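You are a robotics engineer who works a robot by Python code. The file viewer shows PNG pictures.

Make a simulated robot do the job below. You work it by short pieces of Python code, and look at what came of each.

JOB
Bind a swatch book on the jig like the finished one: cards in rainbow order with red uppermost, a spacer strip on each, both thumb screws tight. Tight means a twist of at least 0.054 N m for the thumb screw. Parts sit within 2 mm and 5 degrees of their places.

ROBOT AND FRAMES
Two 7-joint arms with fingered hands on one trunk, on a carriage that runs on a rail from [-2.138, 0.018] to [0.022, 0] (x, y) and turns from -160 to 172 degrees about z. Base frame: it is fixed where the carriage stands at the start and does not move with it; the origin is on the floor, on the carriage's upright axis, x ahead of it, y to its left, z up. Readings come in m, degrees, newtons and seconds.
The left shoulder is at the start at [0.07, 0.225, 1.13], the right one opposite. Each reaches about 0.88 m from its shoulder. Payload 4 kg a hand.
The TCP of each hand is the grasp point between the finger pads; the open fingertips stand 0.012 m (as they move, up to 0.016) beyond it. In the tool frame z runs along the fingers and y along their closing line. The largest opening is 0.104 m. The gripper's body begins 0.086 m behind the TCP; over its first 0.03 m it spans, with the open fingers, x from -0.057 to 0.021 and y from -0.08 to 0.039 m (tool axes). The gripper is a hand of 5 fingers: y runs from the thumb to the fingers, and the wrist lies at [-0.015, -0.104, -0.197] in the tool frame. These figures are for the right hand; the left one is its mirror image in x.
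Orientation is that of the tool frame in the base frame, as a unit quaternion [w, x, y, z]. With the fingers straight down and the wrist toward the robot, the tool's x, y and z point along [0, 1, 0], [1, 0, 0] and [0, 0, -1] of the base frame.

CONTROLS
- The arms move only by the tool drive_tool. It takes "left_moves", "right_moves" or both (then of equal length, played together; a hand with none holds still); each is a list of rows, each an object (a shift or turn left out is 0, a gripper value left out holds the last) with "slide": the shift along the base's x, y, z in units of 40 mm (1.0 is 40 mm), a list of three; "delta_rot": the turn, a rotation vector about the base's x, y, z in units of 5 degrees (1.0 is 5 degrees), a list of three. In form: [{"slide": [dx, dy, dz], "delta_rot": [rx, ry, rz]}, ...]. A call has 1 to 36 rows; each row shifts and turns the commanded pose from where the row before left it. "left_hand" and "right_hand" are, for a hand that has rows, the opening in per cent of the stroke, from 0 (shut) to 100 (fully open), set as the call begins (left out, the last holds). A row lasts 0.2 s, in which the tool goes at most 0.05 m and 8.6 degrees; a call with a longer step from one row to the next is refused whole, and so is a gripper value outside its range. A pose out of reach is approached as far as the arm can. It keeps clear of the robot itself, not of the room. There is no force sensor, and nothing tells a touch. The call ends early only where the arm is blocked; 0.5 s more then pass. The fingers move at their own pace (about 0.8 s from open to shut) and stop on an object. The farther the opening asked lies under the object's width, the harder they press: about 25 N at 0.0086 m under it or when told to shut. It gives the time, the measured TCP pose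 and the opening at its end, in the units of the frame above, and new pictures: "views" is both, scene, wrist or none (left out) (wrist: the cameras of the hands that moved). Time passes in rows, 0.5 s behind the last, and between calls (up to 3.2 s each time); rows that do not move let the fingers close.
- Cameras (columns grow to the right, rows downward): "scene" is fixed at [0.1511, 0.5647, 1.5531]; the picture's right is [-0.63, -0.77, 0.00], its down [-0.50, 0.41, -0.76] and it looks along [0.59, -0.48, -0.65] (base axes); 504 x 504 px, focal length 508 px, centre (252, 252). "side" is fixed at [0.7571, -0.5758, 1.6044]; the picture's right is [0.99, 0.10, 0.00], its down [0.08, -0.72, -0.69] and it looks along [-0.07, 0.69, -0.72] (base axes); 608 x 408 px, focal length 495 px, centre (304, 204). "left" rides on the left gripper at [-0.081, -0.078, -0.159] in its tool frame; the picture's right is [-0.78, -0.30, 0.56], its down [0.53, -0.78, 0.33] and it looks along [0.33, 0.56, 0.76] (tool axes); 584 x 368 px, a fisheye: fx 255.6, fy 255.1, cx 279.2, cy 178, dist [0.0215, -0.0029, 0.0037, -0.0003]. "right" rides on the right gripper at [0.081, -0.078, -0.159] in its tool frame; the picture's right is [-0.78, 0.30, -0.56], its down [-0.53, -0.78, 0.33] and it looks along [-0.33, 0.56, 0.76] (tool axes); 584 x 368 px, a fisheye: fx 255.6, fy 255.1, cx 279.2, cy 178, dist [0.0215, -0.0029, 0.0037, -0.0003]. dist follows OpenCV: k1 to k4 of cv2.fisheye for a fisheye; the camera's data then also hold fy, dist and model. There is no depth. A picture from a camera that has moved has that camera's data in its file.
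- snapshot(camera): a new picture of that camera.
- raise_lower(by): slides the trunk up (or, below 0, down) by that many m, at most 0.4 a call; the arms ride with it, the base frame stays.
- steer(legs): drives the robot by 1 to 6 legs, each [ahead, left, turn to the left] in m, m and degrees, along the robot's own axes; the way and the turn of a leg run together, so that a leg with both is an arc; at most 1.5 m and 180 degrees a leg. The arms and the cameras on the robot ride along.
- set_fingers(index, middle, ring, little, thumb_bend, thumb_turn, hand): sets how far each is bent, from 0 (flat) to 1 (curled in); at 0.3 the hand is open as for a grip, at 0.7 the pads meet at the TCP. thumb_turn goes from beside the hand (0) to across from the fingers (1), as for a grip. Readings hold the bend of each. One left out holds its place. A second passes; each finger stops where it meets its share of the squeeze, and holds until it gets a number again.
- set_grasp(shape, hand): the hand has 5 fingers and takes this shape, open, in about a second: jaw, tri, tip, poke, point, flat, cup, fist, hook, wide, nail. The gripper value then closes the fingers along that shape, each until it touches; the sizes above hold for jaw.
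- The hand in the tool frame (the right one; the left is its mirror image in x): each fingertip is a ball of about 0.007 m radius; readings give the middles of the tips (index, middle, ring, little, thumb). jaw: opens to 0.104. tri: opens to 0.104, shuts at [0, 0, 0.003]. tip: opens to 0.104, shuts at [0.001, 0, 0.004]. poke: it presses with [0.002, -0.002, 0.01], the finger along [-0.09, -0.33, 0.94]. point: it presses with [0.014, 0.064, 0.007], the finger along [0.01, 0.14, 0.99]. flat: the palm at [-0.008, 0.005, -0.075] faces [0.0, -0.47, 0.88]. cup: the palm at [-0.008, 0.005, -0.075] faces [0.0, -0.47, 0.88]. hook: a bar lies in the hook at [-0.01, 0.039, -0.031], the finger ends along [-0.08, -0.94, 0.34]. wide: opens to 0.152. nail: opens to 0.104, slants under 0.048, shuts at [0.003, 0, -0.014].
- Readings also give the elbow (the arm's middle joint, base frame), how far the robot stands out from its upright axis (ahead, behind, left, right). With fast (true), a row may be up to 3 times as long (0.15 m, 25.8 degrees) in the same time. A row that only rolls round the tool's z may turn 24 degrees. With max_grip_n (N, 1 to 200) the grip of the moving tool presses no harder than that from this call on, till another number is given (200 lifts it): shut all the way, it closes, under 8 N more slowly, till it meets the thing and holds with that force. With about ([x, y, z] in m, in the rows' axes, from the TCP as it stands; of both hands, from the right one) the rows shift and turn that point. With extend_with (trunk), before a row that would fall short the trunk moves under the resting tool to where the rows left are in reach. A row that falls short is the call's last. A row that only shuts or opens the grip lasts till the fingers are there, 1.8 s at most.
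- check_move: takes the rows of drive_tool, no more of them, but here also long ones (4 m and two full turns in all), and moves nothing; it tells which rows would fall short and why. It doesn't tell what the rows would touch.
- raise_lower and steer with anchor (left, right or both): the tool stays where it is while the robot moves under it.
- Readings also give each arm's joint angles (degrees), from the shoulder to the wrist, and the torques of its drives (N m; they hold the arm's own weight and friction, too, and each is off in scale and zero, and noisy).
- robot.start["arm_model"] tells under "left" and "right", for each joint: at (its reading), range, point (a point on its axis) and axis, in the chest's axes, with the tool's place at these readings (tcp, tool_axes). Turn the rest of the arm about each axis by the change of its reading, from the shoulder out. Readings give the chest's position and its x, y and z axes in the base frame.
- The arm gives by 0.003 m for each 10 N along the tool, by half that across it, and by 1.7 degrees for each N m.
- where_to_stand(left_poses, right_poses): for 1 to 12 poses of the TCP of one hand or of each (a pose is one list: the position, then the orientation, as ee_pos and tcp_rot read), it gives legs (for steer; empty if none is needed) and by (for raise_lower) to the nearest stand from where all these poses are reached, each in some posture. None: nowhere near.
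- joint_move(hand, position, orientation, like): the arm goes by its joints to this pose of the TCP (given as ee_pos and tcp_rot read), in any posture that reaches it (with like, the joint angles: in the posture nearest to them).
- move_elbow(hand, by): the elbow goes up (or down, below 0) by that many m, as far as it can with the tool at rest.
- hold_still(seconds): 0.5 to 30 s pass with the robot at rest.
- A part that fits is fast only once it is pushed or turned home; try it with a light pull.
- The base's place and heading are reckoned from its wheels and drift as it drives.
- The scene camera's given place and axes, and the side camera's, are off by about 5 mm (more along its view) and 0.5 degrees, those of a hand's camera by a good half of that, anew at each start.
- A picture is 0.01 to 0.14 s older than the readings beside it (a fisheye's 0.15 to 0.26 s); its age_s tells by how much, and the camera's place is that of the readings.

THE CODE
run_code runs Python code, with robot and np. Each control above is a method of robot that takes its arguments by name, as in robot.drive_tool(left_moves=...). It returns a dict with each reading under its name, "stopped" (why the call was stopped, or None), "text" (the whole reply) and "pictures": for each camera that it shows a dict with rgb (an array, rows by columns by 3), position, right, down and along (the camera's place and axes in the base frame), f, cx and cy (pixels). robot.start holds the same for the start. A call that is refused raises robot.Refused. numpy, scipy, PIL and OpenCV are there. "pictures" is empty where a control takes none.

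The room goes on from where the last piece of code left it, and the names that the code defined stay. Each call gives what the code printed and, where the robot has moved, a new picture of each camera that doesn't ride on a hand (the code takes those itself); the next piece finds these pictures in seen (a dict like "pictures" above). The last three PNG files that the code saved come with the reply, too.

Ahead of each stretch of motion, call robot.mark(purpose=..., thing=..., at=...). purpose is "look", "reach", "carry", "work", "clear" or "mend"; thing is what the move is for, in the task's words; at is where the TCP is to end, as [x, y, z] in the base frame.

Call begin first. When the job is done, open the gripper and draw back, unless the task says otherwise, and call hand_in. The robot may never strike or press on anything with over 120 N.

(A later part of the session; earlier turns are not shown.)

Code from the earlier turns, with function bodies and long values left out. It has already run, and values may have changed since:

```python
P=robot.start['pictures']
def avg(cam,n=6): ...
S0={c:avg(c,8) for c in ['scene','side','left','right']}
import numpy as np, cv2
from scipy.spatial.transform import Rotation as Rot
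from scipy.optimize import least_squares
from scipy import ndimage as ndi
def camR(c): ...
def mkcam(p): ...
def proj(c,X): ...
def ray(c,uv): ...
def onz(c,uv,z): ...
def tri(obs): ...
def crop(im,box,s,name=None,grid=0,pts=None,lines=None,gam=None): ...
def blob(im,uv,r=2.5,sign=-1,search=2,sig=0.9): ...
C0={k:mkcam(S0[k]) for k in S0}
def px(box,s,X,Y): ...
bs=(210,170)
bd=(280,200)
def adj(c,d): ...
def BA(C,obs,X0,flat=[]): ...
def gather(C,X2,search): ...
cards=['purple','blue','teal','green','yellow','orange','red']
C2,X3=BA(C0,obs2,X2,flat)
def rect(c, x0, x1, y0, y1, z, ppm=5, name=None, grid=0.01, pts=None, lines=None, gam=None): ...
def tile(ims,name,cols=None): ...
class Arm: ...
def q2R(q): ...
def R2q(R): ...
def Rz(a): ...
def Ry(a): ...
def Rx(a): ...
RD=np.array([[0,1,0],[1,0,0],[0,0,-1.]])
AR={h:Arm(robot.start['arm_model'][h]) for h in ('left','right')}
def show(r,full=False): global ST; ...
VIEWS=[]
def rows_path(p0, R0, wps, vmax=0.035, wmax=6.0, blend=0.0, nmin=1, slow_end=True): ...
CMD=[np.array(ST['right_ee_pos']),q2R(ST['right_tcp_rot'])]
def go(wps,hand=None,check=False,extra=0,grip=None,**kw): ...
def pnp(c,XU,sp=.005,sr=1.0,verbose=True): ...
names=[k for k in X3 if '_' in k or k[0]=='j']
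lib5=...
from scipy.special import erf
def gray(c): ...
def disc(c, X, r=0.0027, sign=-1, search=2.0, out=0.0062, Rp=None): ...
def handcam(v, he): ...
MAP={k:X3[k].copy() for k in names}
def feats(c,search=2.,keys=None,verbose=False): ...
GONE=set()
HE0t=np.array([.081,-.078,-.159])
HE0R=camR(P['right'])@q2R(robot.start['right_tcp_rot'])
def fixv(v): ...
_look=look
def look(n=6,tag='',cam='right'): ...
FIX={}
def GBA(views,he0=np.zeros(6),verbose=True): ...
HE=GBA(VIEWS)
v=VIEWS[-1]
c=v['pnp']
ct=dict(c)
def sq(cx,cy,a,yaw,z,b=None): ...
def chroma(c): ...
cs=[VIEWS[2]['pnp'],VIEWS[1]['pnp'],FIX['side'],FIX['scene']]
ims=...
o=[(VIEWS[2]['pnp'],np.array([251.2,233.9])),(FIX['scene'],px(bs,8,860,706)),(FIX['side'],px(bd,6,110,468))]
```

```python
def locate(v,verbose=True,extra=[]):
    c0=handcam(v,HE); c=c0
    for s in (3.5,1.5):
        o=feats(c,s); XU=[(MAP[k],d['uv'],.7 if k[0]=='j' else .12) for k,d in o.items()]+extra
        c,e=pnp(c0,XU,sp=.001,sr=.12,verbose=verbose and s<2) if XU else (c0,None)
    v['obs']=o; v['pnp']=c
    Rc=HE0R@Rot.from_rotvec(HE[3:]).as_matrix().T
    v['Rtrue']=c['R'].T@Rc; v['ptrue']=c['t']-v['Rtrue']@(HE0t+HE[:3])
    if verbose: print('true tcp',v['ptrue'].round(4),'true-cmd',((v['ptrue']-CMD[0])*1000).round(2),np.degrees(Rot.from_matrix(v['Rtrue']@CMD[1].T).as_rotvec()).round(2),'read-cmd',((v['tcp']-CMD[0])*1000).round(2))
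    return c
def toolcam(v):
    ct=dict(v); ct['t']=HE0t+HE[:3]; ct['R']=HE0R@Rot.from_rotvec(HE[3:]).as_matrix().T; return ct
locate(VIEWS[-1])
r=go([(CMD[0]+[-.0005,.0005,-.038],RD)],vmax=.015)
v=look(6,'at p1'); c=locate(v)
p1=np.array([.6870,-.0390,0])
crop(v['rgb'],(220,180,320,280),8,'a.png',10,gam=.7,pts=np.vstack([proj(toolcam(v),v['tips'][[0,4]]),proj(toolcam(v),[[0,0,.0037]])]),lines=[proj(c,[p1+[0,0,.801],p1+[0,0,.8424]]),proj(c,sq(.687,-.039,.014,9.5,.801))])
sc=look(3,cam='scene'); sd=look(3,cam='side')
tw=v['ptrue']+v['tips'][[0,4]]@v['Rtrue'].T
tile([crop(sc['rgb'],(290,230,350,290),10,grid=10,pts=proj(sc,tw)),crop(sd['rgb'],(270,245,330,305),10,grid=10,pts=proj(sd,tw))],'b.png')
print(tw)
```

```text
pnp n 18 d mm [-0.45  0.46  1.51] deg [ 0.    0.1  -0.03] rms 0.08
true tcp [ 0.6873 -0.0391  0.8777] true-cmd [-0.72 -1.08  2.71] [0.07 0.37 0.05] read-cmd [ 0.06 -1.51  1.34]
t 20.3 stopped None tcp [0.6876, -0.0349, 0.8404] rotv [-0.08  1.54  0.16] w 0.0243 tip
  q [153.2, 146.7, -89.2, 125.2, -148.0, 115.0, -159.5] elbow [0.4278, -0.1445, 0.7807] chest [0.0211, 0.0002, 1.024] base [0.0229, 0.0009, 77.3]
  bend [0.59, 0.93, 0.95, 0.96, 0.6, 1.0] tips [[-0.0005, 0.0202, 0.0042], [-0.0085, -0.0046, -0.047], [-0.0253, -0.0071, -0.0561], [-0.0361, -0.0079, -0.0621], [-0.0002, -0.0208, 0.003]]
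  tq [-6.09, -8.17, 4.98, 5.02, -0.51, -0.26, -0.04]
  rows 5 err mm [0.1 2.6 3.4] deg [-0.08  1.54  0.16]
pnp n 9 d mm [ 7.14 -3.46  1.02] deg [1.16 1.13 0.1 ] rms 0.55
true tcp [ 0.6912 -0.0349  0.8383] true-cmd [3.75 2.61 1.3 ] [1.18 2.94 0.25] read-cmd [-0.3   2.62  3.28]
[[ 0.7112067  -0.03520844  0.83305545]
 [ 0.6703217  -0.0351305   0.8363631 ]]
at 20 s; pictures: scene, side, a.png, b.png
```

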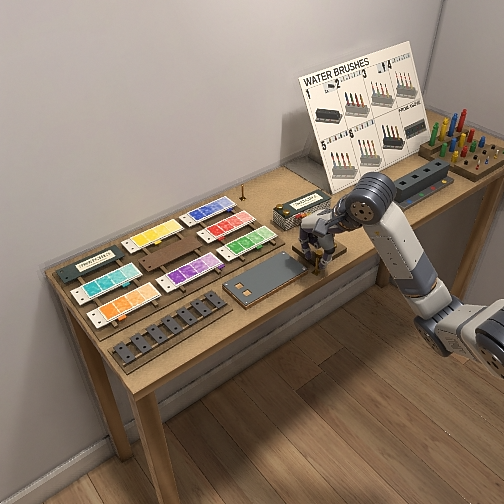

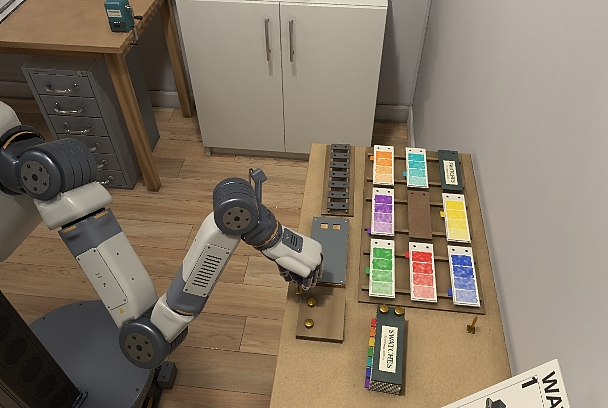

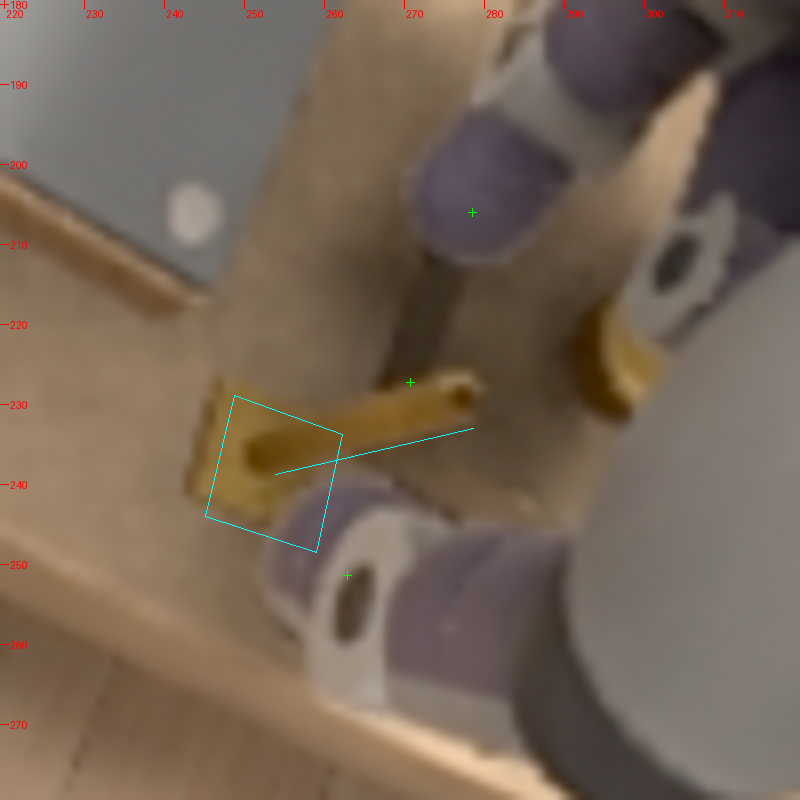

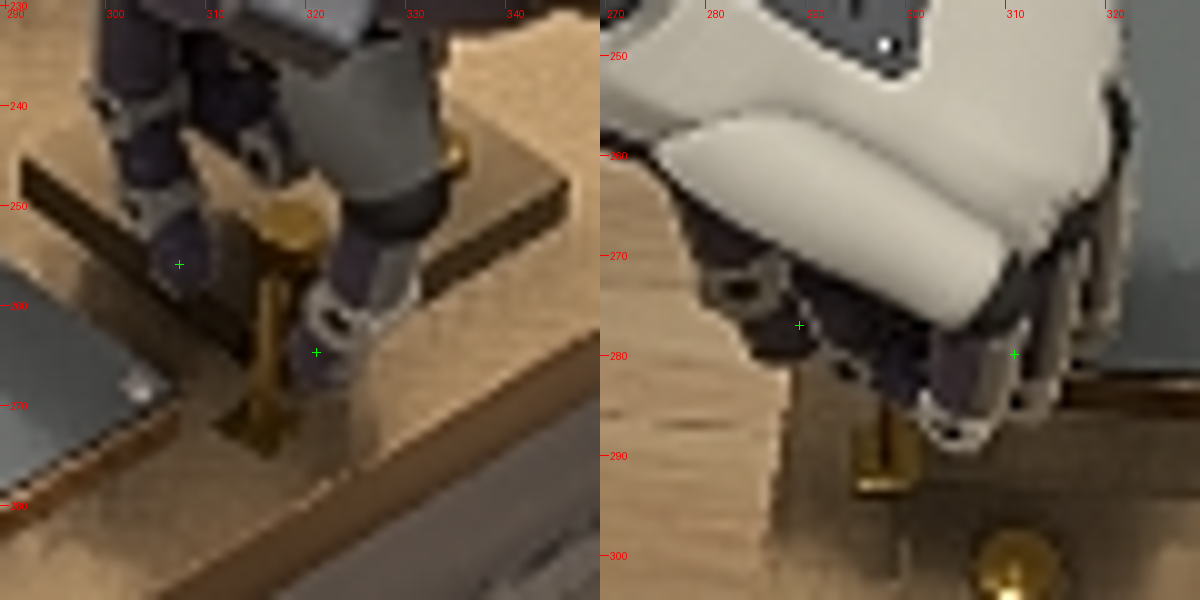

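```python
A=AR['right']
def tochest(p,R,hd=77.3,ch=(0.0215,0.0005,1.0225)):
    Rc=Rz(hd); return Rc.T@(np.array(p)-ch),Rc.T@R
def manifold(p,R,hd=77.3,ch=(0.0215,0.0005,1.0225),n=150,seed=0):
    pc,Rc=tochest(p,R,hd,ch); rng=np.random.default_rng(seed); out=[]
    for i in range(n):
        q0=A.rng[:,0]+rng.random(7)*(A.rng[:,1]-A.rng[:,0]); q,e=A.ik(pc,Rc,q0,it=40,mar=0)
        if e<1e-4:
            ps=A.fk(q)[2]; el=Rz(hd)@ps[3]+ch; sh=Rz(hd)@ps[1]+ch; wr=Rz(hd)@ps[5]+ch
            u=(wr-sh)/np.linalg.norm(wr-sh); up=np.array([0,0,1.])-u*u[2]; up/=np.linalg.norm(up); rt=np.cross(u,up)
            out.append((np.degrees(np.arctan2((el-sh)@rt,(el-sh)@up)),np.minimum(q-A.rng[:,0],A.rng[:,1]-q).min(),q,el))
    return sorted(out,key=lambda x:x[0])
for a,m,q,el in manifold((.687,-.039,.839),RD): print(round(a),round(m),q.round(0),el.round(2))
v2=look(3,'again'); VIEWS.pop()
tile([crop(x['rgb'],(240,180,320,280),6,grid=10,gam=.7) for x in (VIEWS[-2],VIEWS[-1],v2)],'a.png'); print(v2['tcp'])
```

```text
-139 0 [  42.   32.   88.  126.  -29. -115.  -47.] [0.49 0.16 0.82]
-138 1 [  43.   32.   88.  126.  -30. -114.  -49.] [0.49 0.16 0.82]
-138 1 [  43.   32.   88.  126.  -30. -114.  -49.] [0.49 0.16 0.82]
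-137 1 [ 44.  32.  88. 126. 149. 114. 131.] [0.49 0.17 0.82]
-137 1 [ 44.  32.  88. 126. 149. 114. 130.] [0.49 0.17 0.82]
-136 1 [  45.   32.   88.  126.  -31. -114.  -50.] [0.49 0.17 0.82]
-135 2 [  46.   32.   88.  126.  -32. -113.  -51.] [0.49 0.17 0.83]
-123 8 [  58.   31.   88.  126.  -40. -107.  -60.] [0.5  0.21 0.87]
-114 14 [  68.   31.   87.  126.  -45. -101.  -67.] [0.5  0.23 0.92]
-111 16 [ 71.  31.  87. 126. 133.  99. 111.] [0.5  0.24 0.93]
-110 16 [ 71.  31.  87. 126. -47. -99. -69.] [0.5  0.24 0.93]
-109 17 [ 72.  31.  87. 126. -48. -98. -70.] [0.5  0.24 0.94]
-107 18 [ 74.  31.  87. 126. 131.  96. 109.] [0.5  0.24 0.95]
-100 18 [ 81.  30.  87. 126. 128.  91. 105.] [0.5  0.25 0.98]
-97 18 [ 84.  30.  87. 126. 127.  89. 103.] [0.5  0.25 1.  ]
-96 18 [ 85.  30.  87. 126. 127.  89. 103.] [0.5  0.25 1.  ]
-94 18 [ 87.  30.  87. 126. 126.  87. 102.] [0.5  0.26 1.01]
-94 18 [ 88.  30.  87. 126. -54. -87. -79.] [0.5  0.26 1.01]
-91 18 [ 90.  30.  87. 126. -55. -85. -80.] [0.5  0.26 1.02]
-89 18 [ 92.  30.  87. 126. 124.  84.  99.] [0.5  0.26 1.03]
-86 18 [ 95.  30.  87. 126. 123.  81.  98.] [0.5  0.26 1.05]
-84 18 [ 97.  30.  87. 126. -58. -80. -83.] [0.5  0.25 1.06]
-79 18 [103.  29.  87. 126. 121.  75.  94.] [0.5  0.25 1.09]
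-70 18 [111.  29.  88. 126. -62. -68. -90.] [0.49 0.24 1.13]
-66 18 [115.  29.  88. 126. -62. -65. -92.] [0.49 0.23 1.15]
-51 18 [130.  28.  88. 126. -65. -53. -99.] [0.48 0.19 1.21]
-49 18 [132.  28.  88. 126. 115.  51.  80.] [0.48 0.19 1.22]
-39 18 [142.  28.  88. 126. 114.  43.  75.] [0.47 0.15 1.25]
-29 18 [ 152.   28.   89.  126.  -65.  -35. -112.] [0.46 0.12 1.28]
-28 17 [ 153.   28.   89.  126.  -65.  -33. -112.] [0.46 0.11 1.28]
-18 8 [ 162.   28.   89.  126.  -62.  -26. -120.] [0.45 0.07 1.3 ]
-18 8 [ 162.   28.   89.  126.  -61.  -26. -121.] [0.45 0.07 1.3 ]
-13 3 [ 167.   28.   89.  126.  -58.  -22. -126.] [0.44 0.04 1.31]
-10 0 [ 170.   28.   90.  126.  -56.  -20. -130.] [0.44 0.03 1.31]
115 0 [ -66.   31.   92.  126. -127.   89. -134.] [ 0.39 -0.27  0.91]
115 0 [-66.  31.  92. 126.  53. -89.  46.] [ 0.39 -0.27  0.91]
115 0 [-66.  31.  92. 126.  53. -89.  46.] [ 0.39 -0.27  0.91]
117 2 [ -64.   31.   92.  126. -128.   91. -135.] [ 0.39 -0.27  0.9 ]
119 4 [ -62.   31.   92.  126. -129.   92. -136.] [ 0.39 -0.26  0.89]
127 12 [-54.  31.  92. 126.  48. -98.  39.] [ 0.4  -0.24  0.86]
128 13 [-53.  31.  92. 126.  47. -99.  39.] [ 0.4  -0.24  0.85]
130 15 [-51.  31.  92. 126.  47. -99.  38.] [ 0.4  -0.24  0.85]
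133 13 [ -48.   32.   92.  126. -135.  102. -145.] [ 0.4  -0.23  0.84]
134 13 [ -47.   32.   92.  126.   44. -102.   35.] [ 0.4  -0.22  0.83]
139 10 [ -42.   32.   92.  126.   42. -105.   32.] [ 0.41 -0.21  0.82]
142 8 [ -39.   32.   92.  126.   40. -107.   29.] [ 0.41 -0.19  0.81]
146 6 [ -35.   32.   92.  126. -143.  109. -153.] [ 0.41 -0.18  0.8 ]
146 5 [ -34.   32.   91.  126.   37. -110.   26.] [ 0.41 -0.18  0.79]
157 0 [ -24.   32.   91.  126. -151.  115. -163.] [ 0.42 -0.13  0.77]
157 0 [ -24.   32.   91.  126.   29. -115.   17.] [ 0.42 -0.13  0.77]
157 0 [ -23.   32.   91.  126. -151.  115. -163.] [ 0.42 -0.13  0.77]
157 0 [ -23.   32.   91.  126.   29. -115.   17.] [ 0.43 -0.13  0.77]
[ 0.6871977  -0.03487626  0.84027534]
at 20 s; pictures: a.png
```

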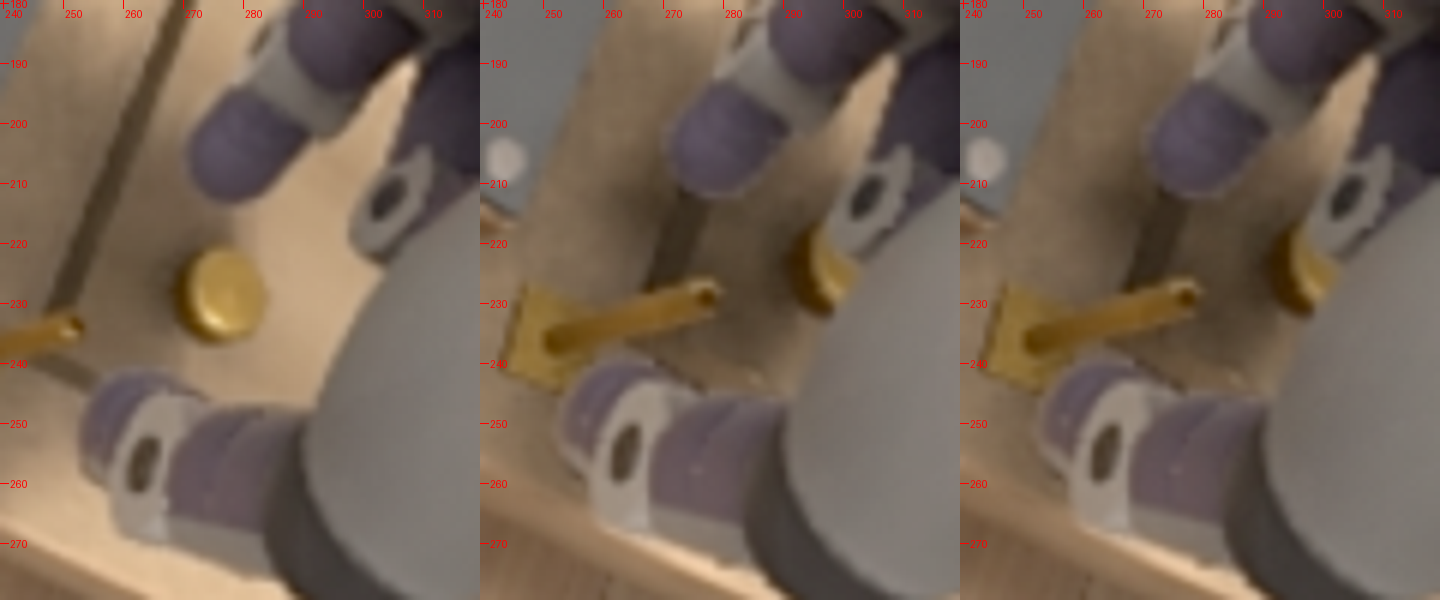

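```python
def shift(a,b,box):
    A_=gray(a)[box[1]:box[3],box[0]:box[2]]; B_=gray(b)[box[1]:box[3],box[0]:box[2]]
    W=np.eye(2,3,dtype=np.float32)
    try: cc,W=cv2.findTransformECC(A_,B_,W,cv2.MOTION_TRANSLATION,(3,100,1e-6),None,1)
    except Exception as e: return None
    return W[:,2].round(2),round(cc,3)
boxes={'ring screw':(420,275,448,303),'top screw':(480,214,510,232),'thumb joint':(335,205,375,255),'thumb tip':(258,248,285,266),'knuckle':(330,140,360,180)}
for v_ in VIEWS[1:]:
    print(v_['tag'],{k:shift(VIEWS[0],v_,b) for k,b in boxes.items()})
r=robot.snapshot(camera='right'); print({k:x for k,x in r['pictures']['right'].items() if k!='rgb'},r['taken'])
tile([crop(x['rgb'],(0,0,584,368),2) for x in (VIEWS[-2],VIEWS[-1])],'a.png',1)
```

```text
tip open {'ring screw': (array([ 0.04, -0.03], dtype=float32), 0.998), 'top screw': (array([ 0.09, -0.01], dtype=float32), 0.97), 'thumb joint': (array([ 0.09, -0.13], dtype=float32), 0.997), 'thumb tip': (array([ 1.49, -0.86], dtype=float32), 0.968), 'knuckle': (array([-0.05,  0.06], dtype=float32), 0.996)}
hover p1 {'ring screw': (array([ 0.08, -0.01], dtype=float32), 0.992), 'top screw': (array([0.1 , 0.07], dtype=float32), 0.885), 'thumb joint': (array([-0.82,  0.88], dtype=float32), 0.97), 'thumb tip': None, 'knuckle': (array([0.15, 0.55], dtype=float32), 0.972)}
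at p1 {'ring screw': (array([0.07, 0.01], dtype=float32), 0.994), 'top screw': (array([-0.07, -0.13], dtype=float32), 0.929), 'thumb joint': (array([-0.86,  1.16], dtype=float32), 0.961), 'thumb tip': None, 'knuckle': (array([-0.01,  0.21], dtype=float32), 0.985)}
{'position': array([0.6141, 0.0459, 1.0017]), 'right': array([ 0.3138, -0.7746,  0.5492]), 'down': array([-0.7854, -0.5367, -0.3083]), 'along': array([ 0.5336, -0.3346, -0.7767]), 'f': 255.6, 'cx': 279.2, 'cy': 178.0, 'fy': 255.1, 'dist': array([ 0.0215, -0.0029,  0.0037, -0.0003]), 'model': 'fisheye', 'age_s': 0.231}
at 20 s; pictures: a.png
```

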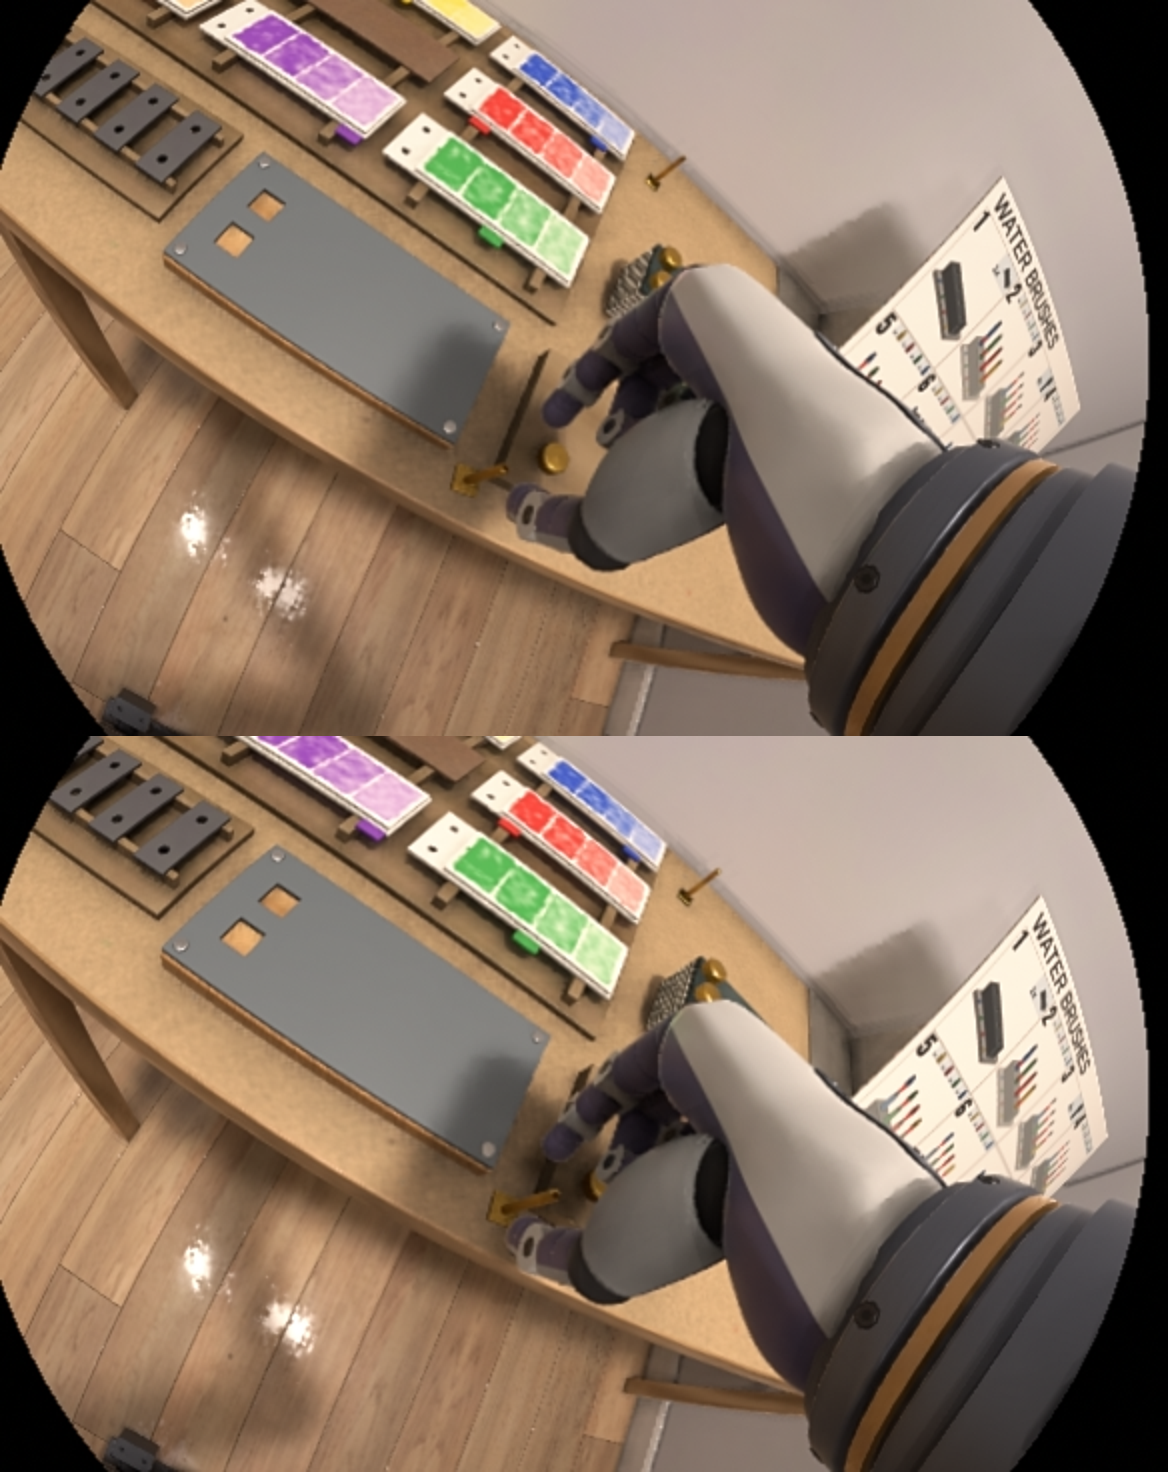

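```python
qn=np.array(ST['right_joint angles'])
pc,Rc,ps=A.fk(qn); print('fk',Rz(77.3)@pc+[.0215,.0005,1.0235],np.degrees(Rot.from_matrix(Rz(77.3)@Rc@RD.T).as_rotvec()))
for yaw in (0,-10,-15,-20,-30):
    R=Rz(yaw)@RD; q,e=A.ik(*tochest((.687,-.039,.839),R),qn,mar=1); print(yaw,q.round(0),round(e,4))
    go([((.687,-.039,.838),R)],check=True,wmax=4)
c=handcam(VIEWS[-1],HE); crop(VIEWS[-1]['rgb'],(10,0,300,140),4,'a.png',10,pts=proj(c,np.array(list(MAP.values()))))
```

```text
fk [ 0.68720178 -0.03681199  0.8407054 ] [-0.12145294  1.5829498  -0.07673217]
0 [ 151.  146.  -89.  125. -146.  114. -157.] 0.0074
1 every row is in reach
right fingertips at the last pose, as now bent (base frame): [[0.706, -0.038, 0.837], [0.683, -0.047, 0.889], [0.68, -0.063, 0.898], [0.679, -0.074, 0.904], [0.665, -0.038, 0.84]]
-10 [ 127.  146.  -90.  127. -137.  104. -130.] 0.0019
5 every row is in reach
right fingertips at the last pose, as now bent (base frame): [[0.705, -0.042, 0.837], [0.682, -0.047, 0.889], [0.676, -0.062, 0.898], [0.673, -0.072, 0.904], [0.665, -0.035, 0.839]]
-15 [ 142.  146.  -93.  127. -150.  114. -137.] 0.0
6 every row is in reach
right fingertips at the last pose, as now bent (base frame): [[0.705, -0.044, 0.837], [0.681, -0.046, 0.889], [0.674, -0.061, 0.898], [0.671, -0.071, 0.904], [0.666, -0.033, 0.84]]
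-20 [ 137.  144.  -93.  127. -148.  114. -128.] 0.0
8 every row is in reach
right fingertips at the last pose, as now bent (base frame): [[0.704, -0.046, 0.837], [0.68, -0.046, 0.889], [0.672, -0.06, 0.898], [0.668, -0.07, 0.904], [0.666, -0.031, 0.84]]
-30 [ 125.  141.  -94.  126. -143.  114. -109.] 0.0
10 every row is in reach
right fingertips at the last pose, as now bent (base frame): [[0.703, -0.048, 0.837], [0.679, -0.045, 0.889], [0.669, -0.057, 0.898], [0.662, -0.066, 0.904], [0.668, -0.028, 0.839]]
at 20 s; pictures: scene, side, a.png
```

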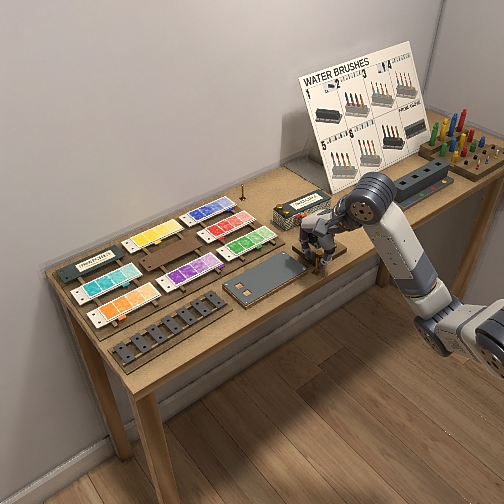

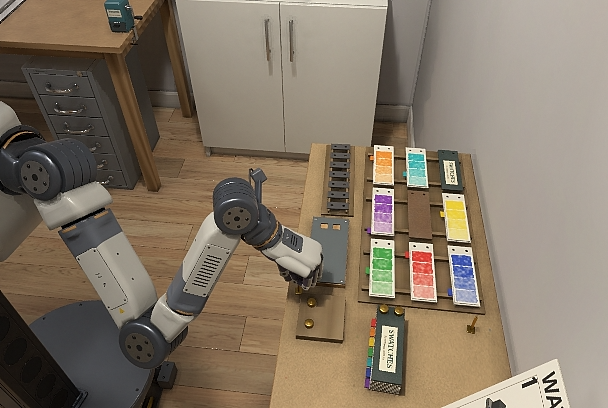

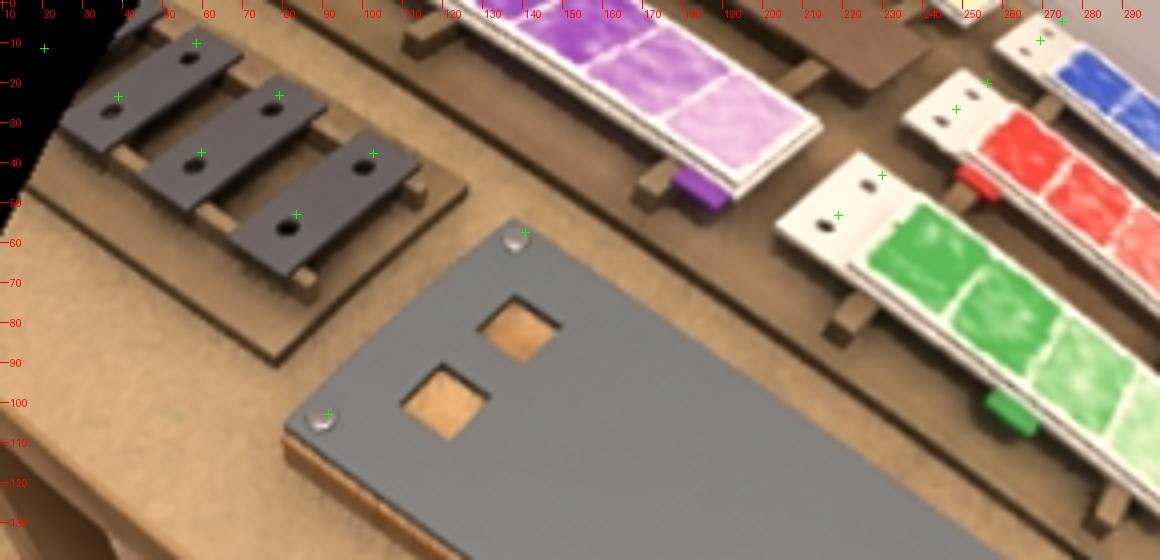

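```python
def locate(v,verbose=True,extra=[],sp=.002,sr=.3,s0=6):
    c0=handcam(v,HE); c=c0
    for s in (s0,3,1.5):
        o=feats(c,s); XU=[(MAP[k],d['uv'],.7 if k[0]=='j' else .12) for k,d in o.items()]+extra
        c,e=pnp(c0,XU,sp=sp,sr=sr,verbose=verbose and s<2) if XU else (c0,None)
    v['obs']=o; v['pnp']=c
    Rc=HE0R@Rot.from_rotvec(HE[3:]).as_matrix().T
    v['Rtrue']=c['R'].T@Rc; v['ptrue']=c['t']-v['Rtrue']@(HE0t+HE[:3])
    if verbose: print('true tcp',v['ptrue'].round(4),'true-cmd',((v['ptrue']-CMD[0])*1000).round(2),np.degrees(Rot.from_matrix(v['Rtrue']@CMD[1].T).as_rotvec()).round(2),'read-cmd',((v['tcp']-CMD[0])*1000).round(2))
    return c
v=VIEWS[-1]; c=locate(v); print(list(v['obs']))
crop(v['rgb'],(220,180,320,280),8,'a.png',10,gam=.7,pts=np.vstack([proj(toolcam(v),v['tips'][[0,4]]),proj(toolcam(v),[[0,0,.0037]])]),lines=[proj(c,[p1+[0,0,.801],p1+[0,0,.8424]]),proj(c,sq(.687,-.039,.014,9.5,.801))])
tw=v['ptrue']+v['tips'][[0,4]]@v['Rtrue'].T
tile([crop(sc['rgb'],(290,230,350,290),10,grid=10,pts=proj(sc,tw)),crop(sd['rgb'],(270,245,330,305),10,grid=10,pts=proj(sd,tw))],'b.png')
```

```text
pnp n 16 d mm [-1.71 -2.12  1.16] deg [ 0.33 -0.91 -0.11] rms 0.18
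true tcp [ 0.6879 -0.0362  0.8421] true-cmd [0.43 1.29 5.15] [0.35 0.9  0.02] read-cmd [-0.3   2.62  3.28]
['green_a', 'green_b', 'red_a', 'red_b', 'blue_a', 'blue_b', 'sp2_a', 'sp2_b', 'sp1_a', 'sp1_b', 'sp0_a', 'sp0_b', 'j1', 'j2', 'j3', 'j4']
at 20 s; pictures: a.png, b.png
```

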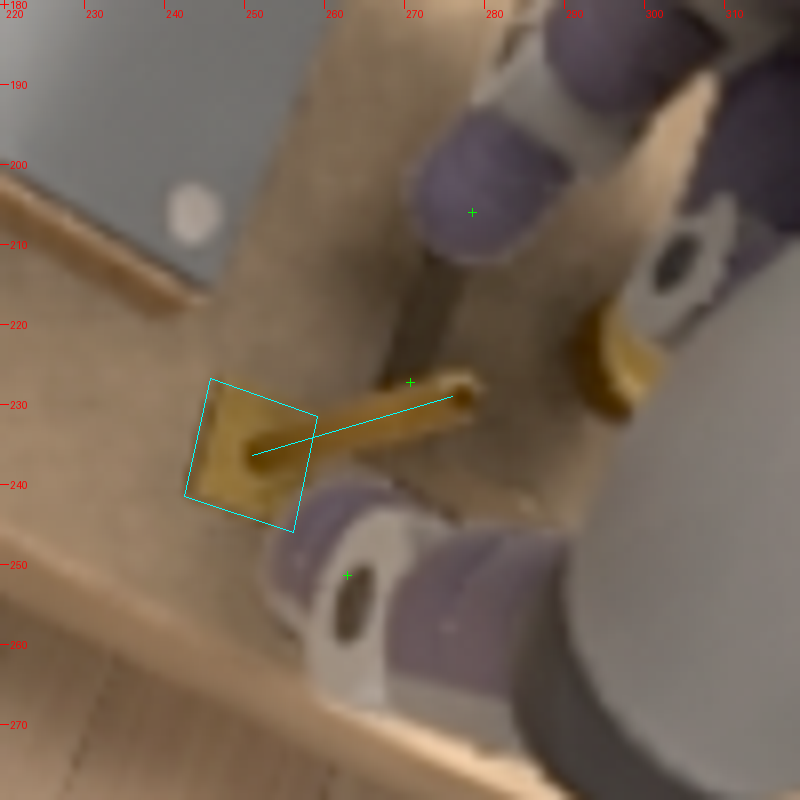

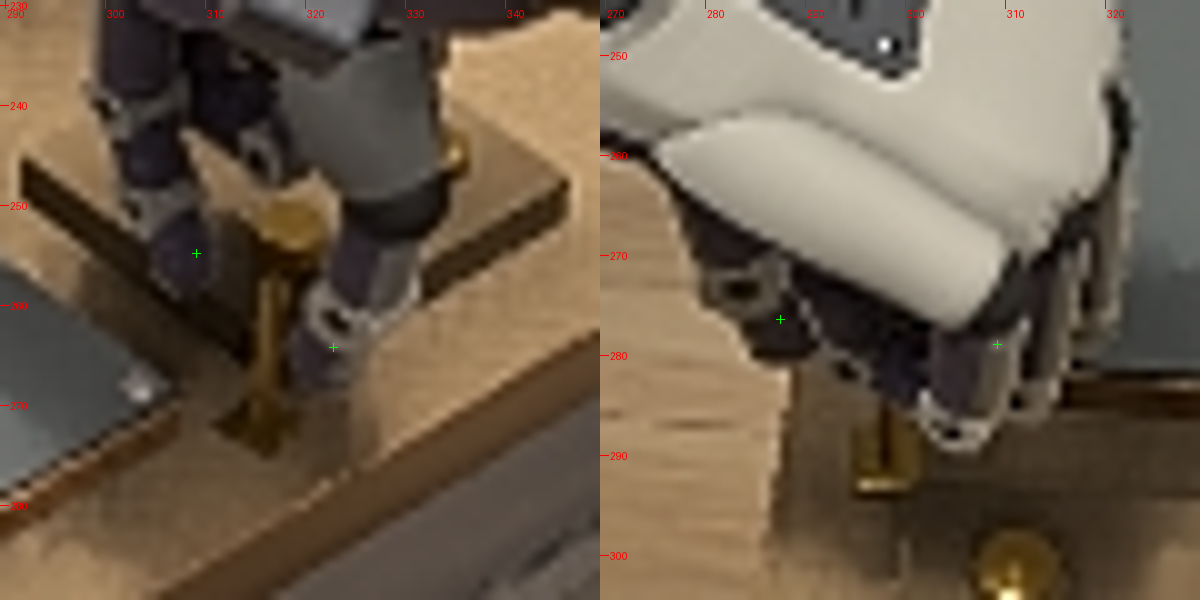

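```python
VIEWS[2]['moving']=True; VIEWS[3]['moving']=True
r=go([((.687,-.0388,.838),Rz(-20)@RD)],wmax=5,extra=2)
v=look(6,'at p1 b'); c=locate(v)
def postview(v,c,p,yaw,z0=.801,box=(220,180,320,280),name='a.png'):
    p=np.array([p[0],p[1],0])
    return crop(v['rgb'],box,8,name,10,gam=.7,pts=np.vstack([proj(toolcam(v),v['tips'][[0,4]]),proj(toolcam(v),[[0,0,.0037]])]),lines=[proj(c,[p+[0,0,z0],p+[0,0,z0+.0414]]),proj(c,sq(p[0],p[1],.014,yaw,z0))])
postview(v,c,p1,9.5)
def fixedview(v,name='b.png',W=30,s=10,idx=[0,4],ctr=None):
    sc=look(3,cam='scene'); sd=look(3,cam='side')
    tw=v['ptrue']+v['tips'][idx]@v['Rtrue'].T; ims=[]
    for x in (sc,sd):
        u=proj(x,v['ptrue'] if ctr is None else ctr); ims.append(crop(x['rgb'],(u[0]-W,u[1]-W,u[0]+W,u[1]+W),s,grid=10,pts=proj(x,tw),gam=.8))
    tile(ims,name); return sc,sd
sc,sd=fixedview(v)
```

```text
t 22.6 stopped None tcp [0.6864, -0.0383, 0.8434] rotv [  0.     1.63 -20.36] w 0.0243 tip
  q [136.2, 143.3, -92.7, 126.1, -146.3, 115.3, -127.4] elbow [0.4289, -0.203, 0.8337] chest [0.021, 0.0001, 1.024] base [0.0229, 0.0009, 77.3]
  bend [0.59, 0.93, 0.95, 0.96, 0.6, 1.0] tips [[-0.0005, 0.0202, 0.0042], [-0.0085, -0.0046, -0.047], [-0.0253, -0.0071, -0.0561], [-0.0361, -0.0079, -0.0621], [-0.0002, -0.0208, 0.003]]
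  tq [-7.53, -6.38, 7.49, 4.86, -0.53, -0.09, -0.1]
  rows 9 err mm [-0.6  0.5  5.4] deg [ 0.28  1.6  -0.36]
pnp n 7 d mm [-0.18  0.76 -1.12] deg [ 0.16 -0.    0.25] rms 0.09
true tcp [ 0.687  -0.037   0.8405] true-cmd [0.01 1.8  2.55] [ 0.58  1.71 -0.01] read-cmd [-0.27  0.41  3.94]
at 23 s; pictures: scene, side, a.png, b.png
```

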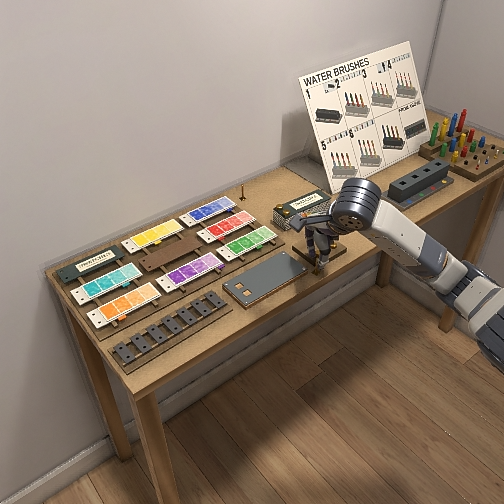

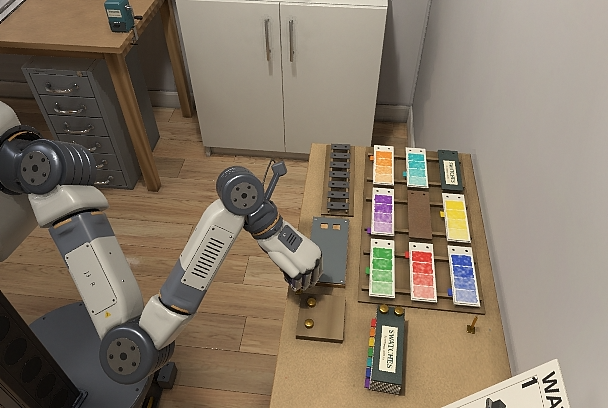

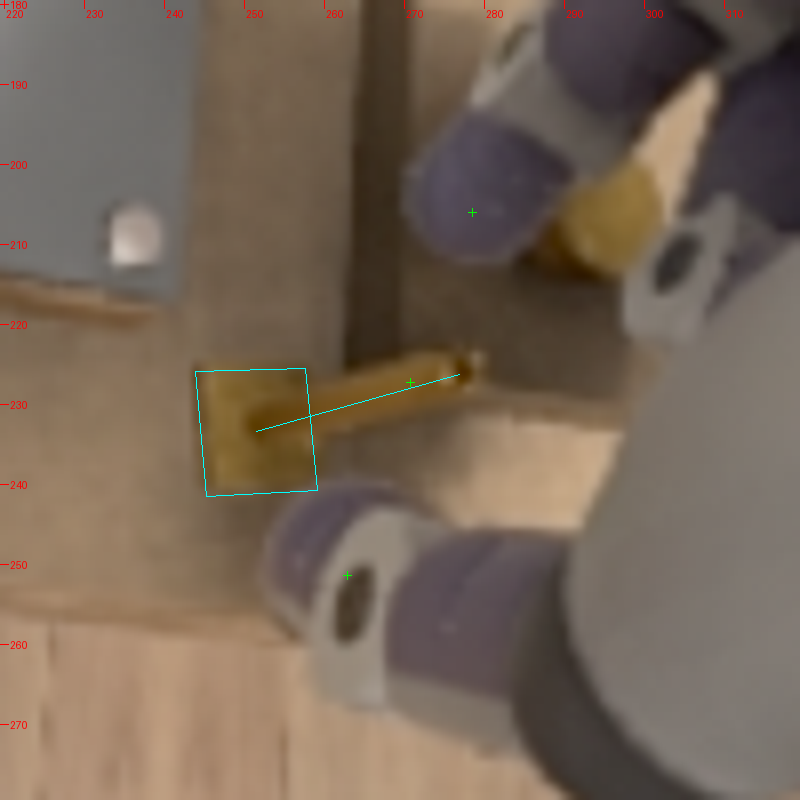

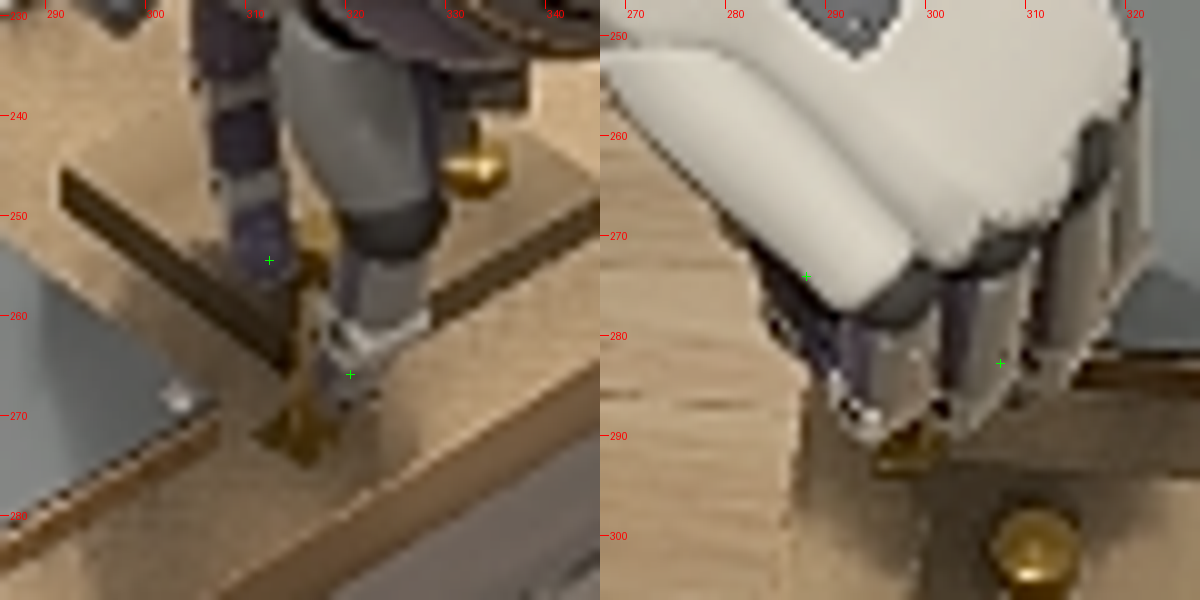

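```python
r=robot.move_elbow(hand='right',by=0.12); show(r)
v=look(6,'at p1 c'); c=locate(v); postview(v,c,p1,9.5); sc,sd=fixedview(v)
```

```text
t 23.9 stopped None tcp [0.6863, -0.0385, 0.8436] rotv [ -0.08   1.55 -20.11] w 0.0243 tip
  q [107.5, 143.0, -88.5, 126.1, -129.7, 99.2, -108.9] elbow [0.4176, -0.2689, 0.9451] chest [0.0209, 0.0002, 1.0232] base [0.0229, 0.0009, 77.3]
  bend [0.59, 0.93, 0.95, 0.96, 0.6, 1.0] tips [[-0.0005, 0.0202, 0.0042], [-0.0085, -0.0046, -0.047], [-0.0253, -0.0071, -0.0561], [-0.0361, -0.0079, -0.0621], [-0.0002, -0.0208, 0.003]]
  tq [-8.2, -2.31, 9.55, 2.6, -0.82, -0.05, -0.04]
pnp n 6 d mm [ 0.22  0.49 -2.21] deg [ 0.26 -0.06  0.04] rms 0.06
true tcp [ 0.6871 -0.0373  0.8395] true-cmd [0.06 1.53 1.47] [ 0.61  1.64 -0.09] read-cmd [-0.41  0.27  4.1 ]
at 24 s; pictures: scene, side, a.png, b.png
```

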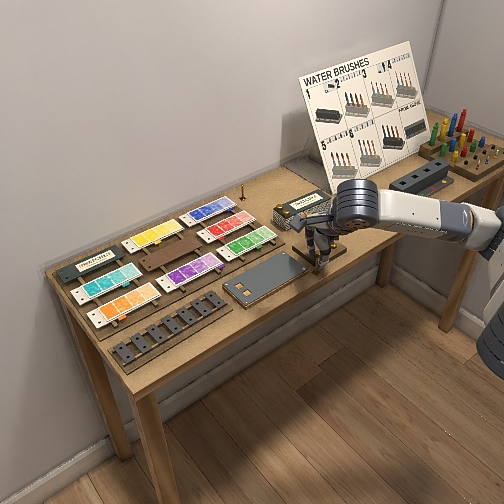

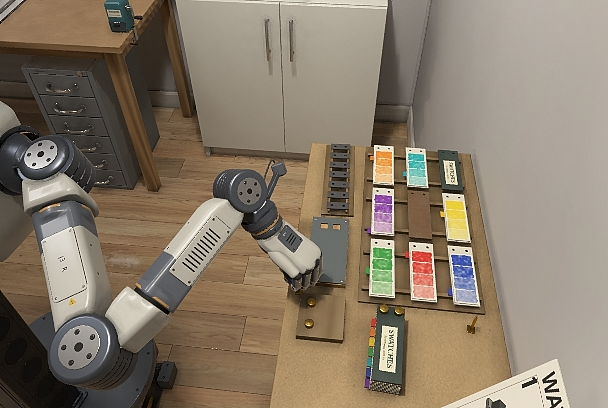

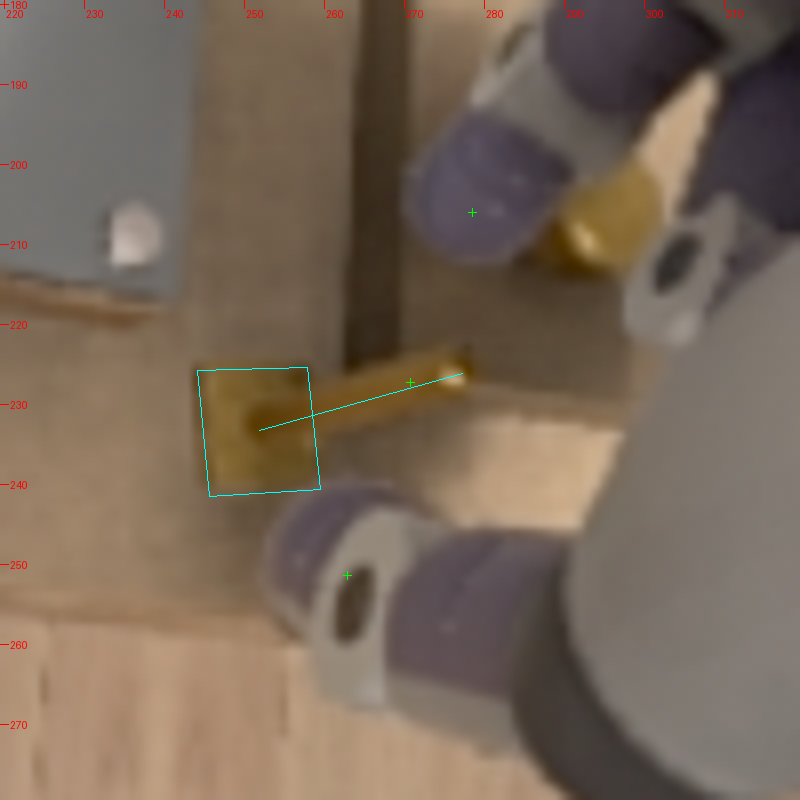

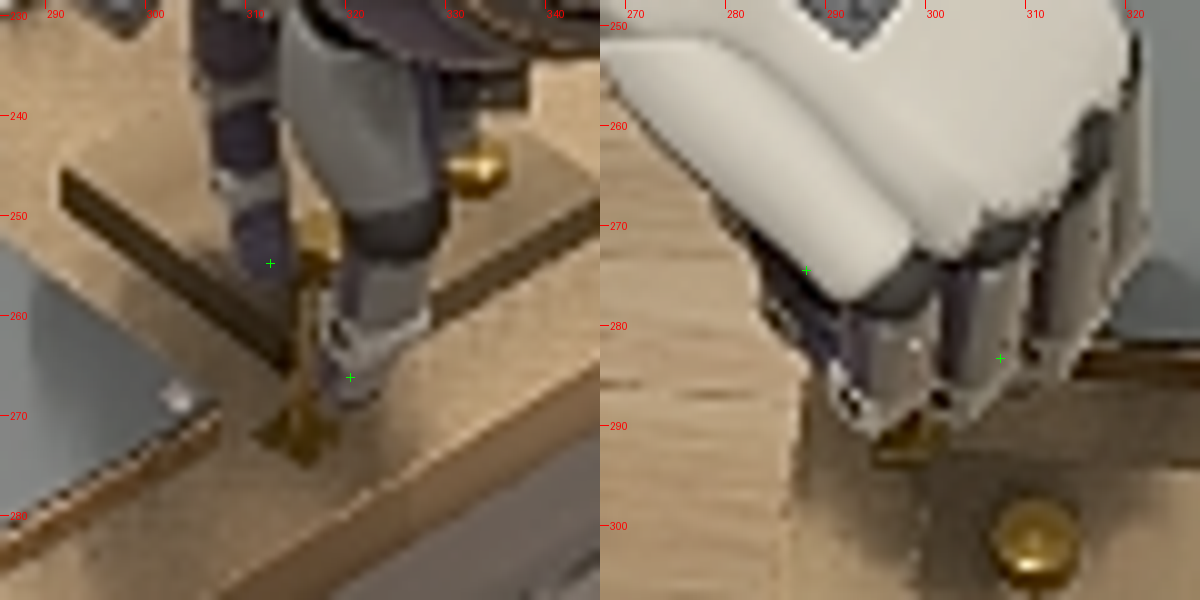

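```python
CMD=[np.array([.6870,-.0376,.8405]),Rot.from_rotvec(np.radians([.3,1.6,0])).as_matrix()@Rz(-20)@RD]
r=go([((.6863,-.0390,.838),Rz(-20)@RD)])
def grip(hand,n=None,rows=1):
    a=dict(right_moves=[{'slide':[0,0,0]}]*rows,right_hand=float(hand))
    if n is not None: a['max_grip_n']=n
    r=robot.drive_tool(**a); show(r); return r
r=grip(0,6)
v=look(6,'p1 held'); c=locate(v); postview(v,c,p1,9.5); sc,sd=fixedview(v)
```

```text
t 24.5 stopped None tcp [0.6856, -0.0395, 0.8394] rotv [  0.24  -0.08 -20.2 ] w 0.0243 tip
  q [107.7, 144.3, -89.5, 127.5, -131.8, 97.7, -108.2] elbow [0.4109, -0.2715, 0.9425] chest [0.0209, 0.0001, 1.0233] base [0.0229, 0.0009, 77.3]
  bend [0.59, 0.93, 0.95, 0.96, 0.6, 1.0] tips [[-0.0005, 0.0202, 0.0042], [-0.0085, -0.0046, -0.047], [-0.0253, -0.0071, -0.0561], [-0.0361, -0.0079, -0.0621], [-0.0002, -0.0208, 0.003]]
  tq [-9.07, -2.62, 9.49, 2.83, -0.96, -0.02, 0.03]
  rows 1 err mm [-0.7 -0.5  1.4] deg [ 0.23 -0.12 -0.2 ]
t 25.8 stopped None tcp [0.686, -0.0392, 0.8394] rotv [  0.24  -0.08 -20.2 ] w 0.0004 tip
  q [107.7, 144.2, -89.5, 127.5, -131.8, 97.8, -108.2] elbow [0.4109, -0.2715, 0.9425] chest [0.0211, 0.0002, 1.0233] base [0.0229, 0.0009, 77.3]
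  bend [0.71, 0.95, 0.97, 0.98, 0.68, 1.0] tips [[0.0029, 0.0012, 0.003], [-0.0088, -0.0033, -0.0496], [-0.0252, -0.0068, -0.0576], [-0.0359, -0.0078, -0.0633], [-0.0004, -0.0083, 0.001]]
  tq [-9.23, -2.45, 9.05, 3.09, -0.92, 0.04, -0.04]
pnp n 7 d mm [-0.01  0.86 -1.55] deg [ 0.19 -0.13 -0.07] rms 0.21
true tcp [ 0.6865 -0.0384  0.8371] true-cmd [ 0.2   0.57 -0.93] [ 0.47 -0.2  -0.13] read-cmd [-0.02 -0.76  0.86]
at 26 s; pictures: scene, side, a.png, b.png
```

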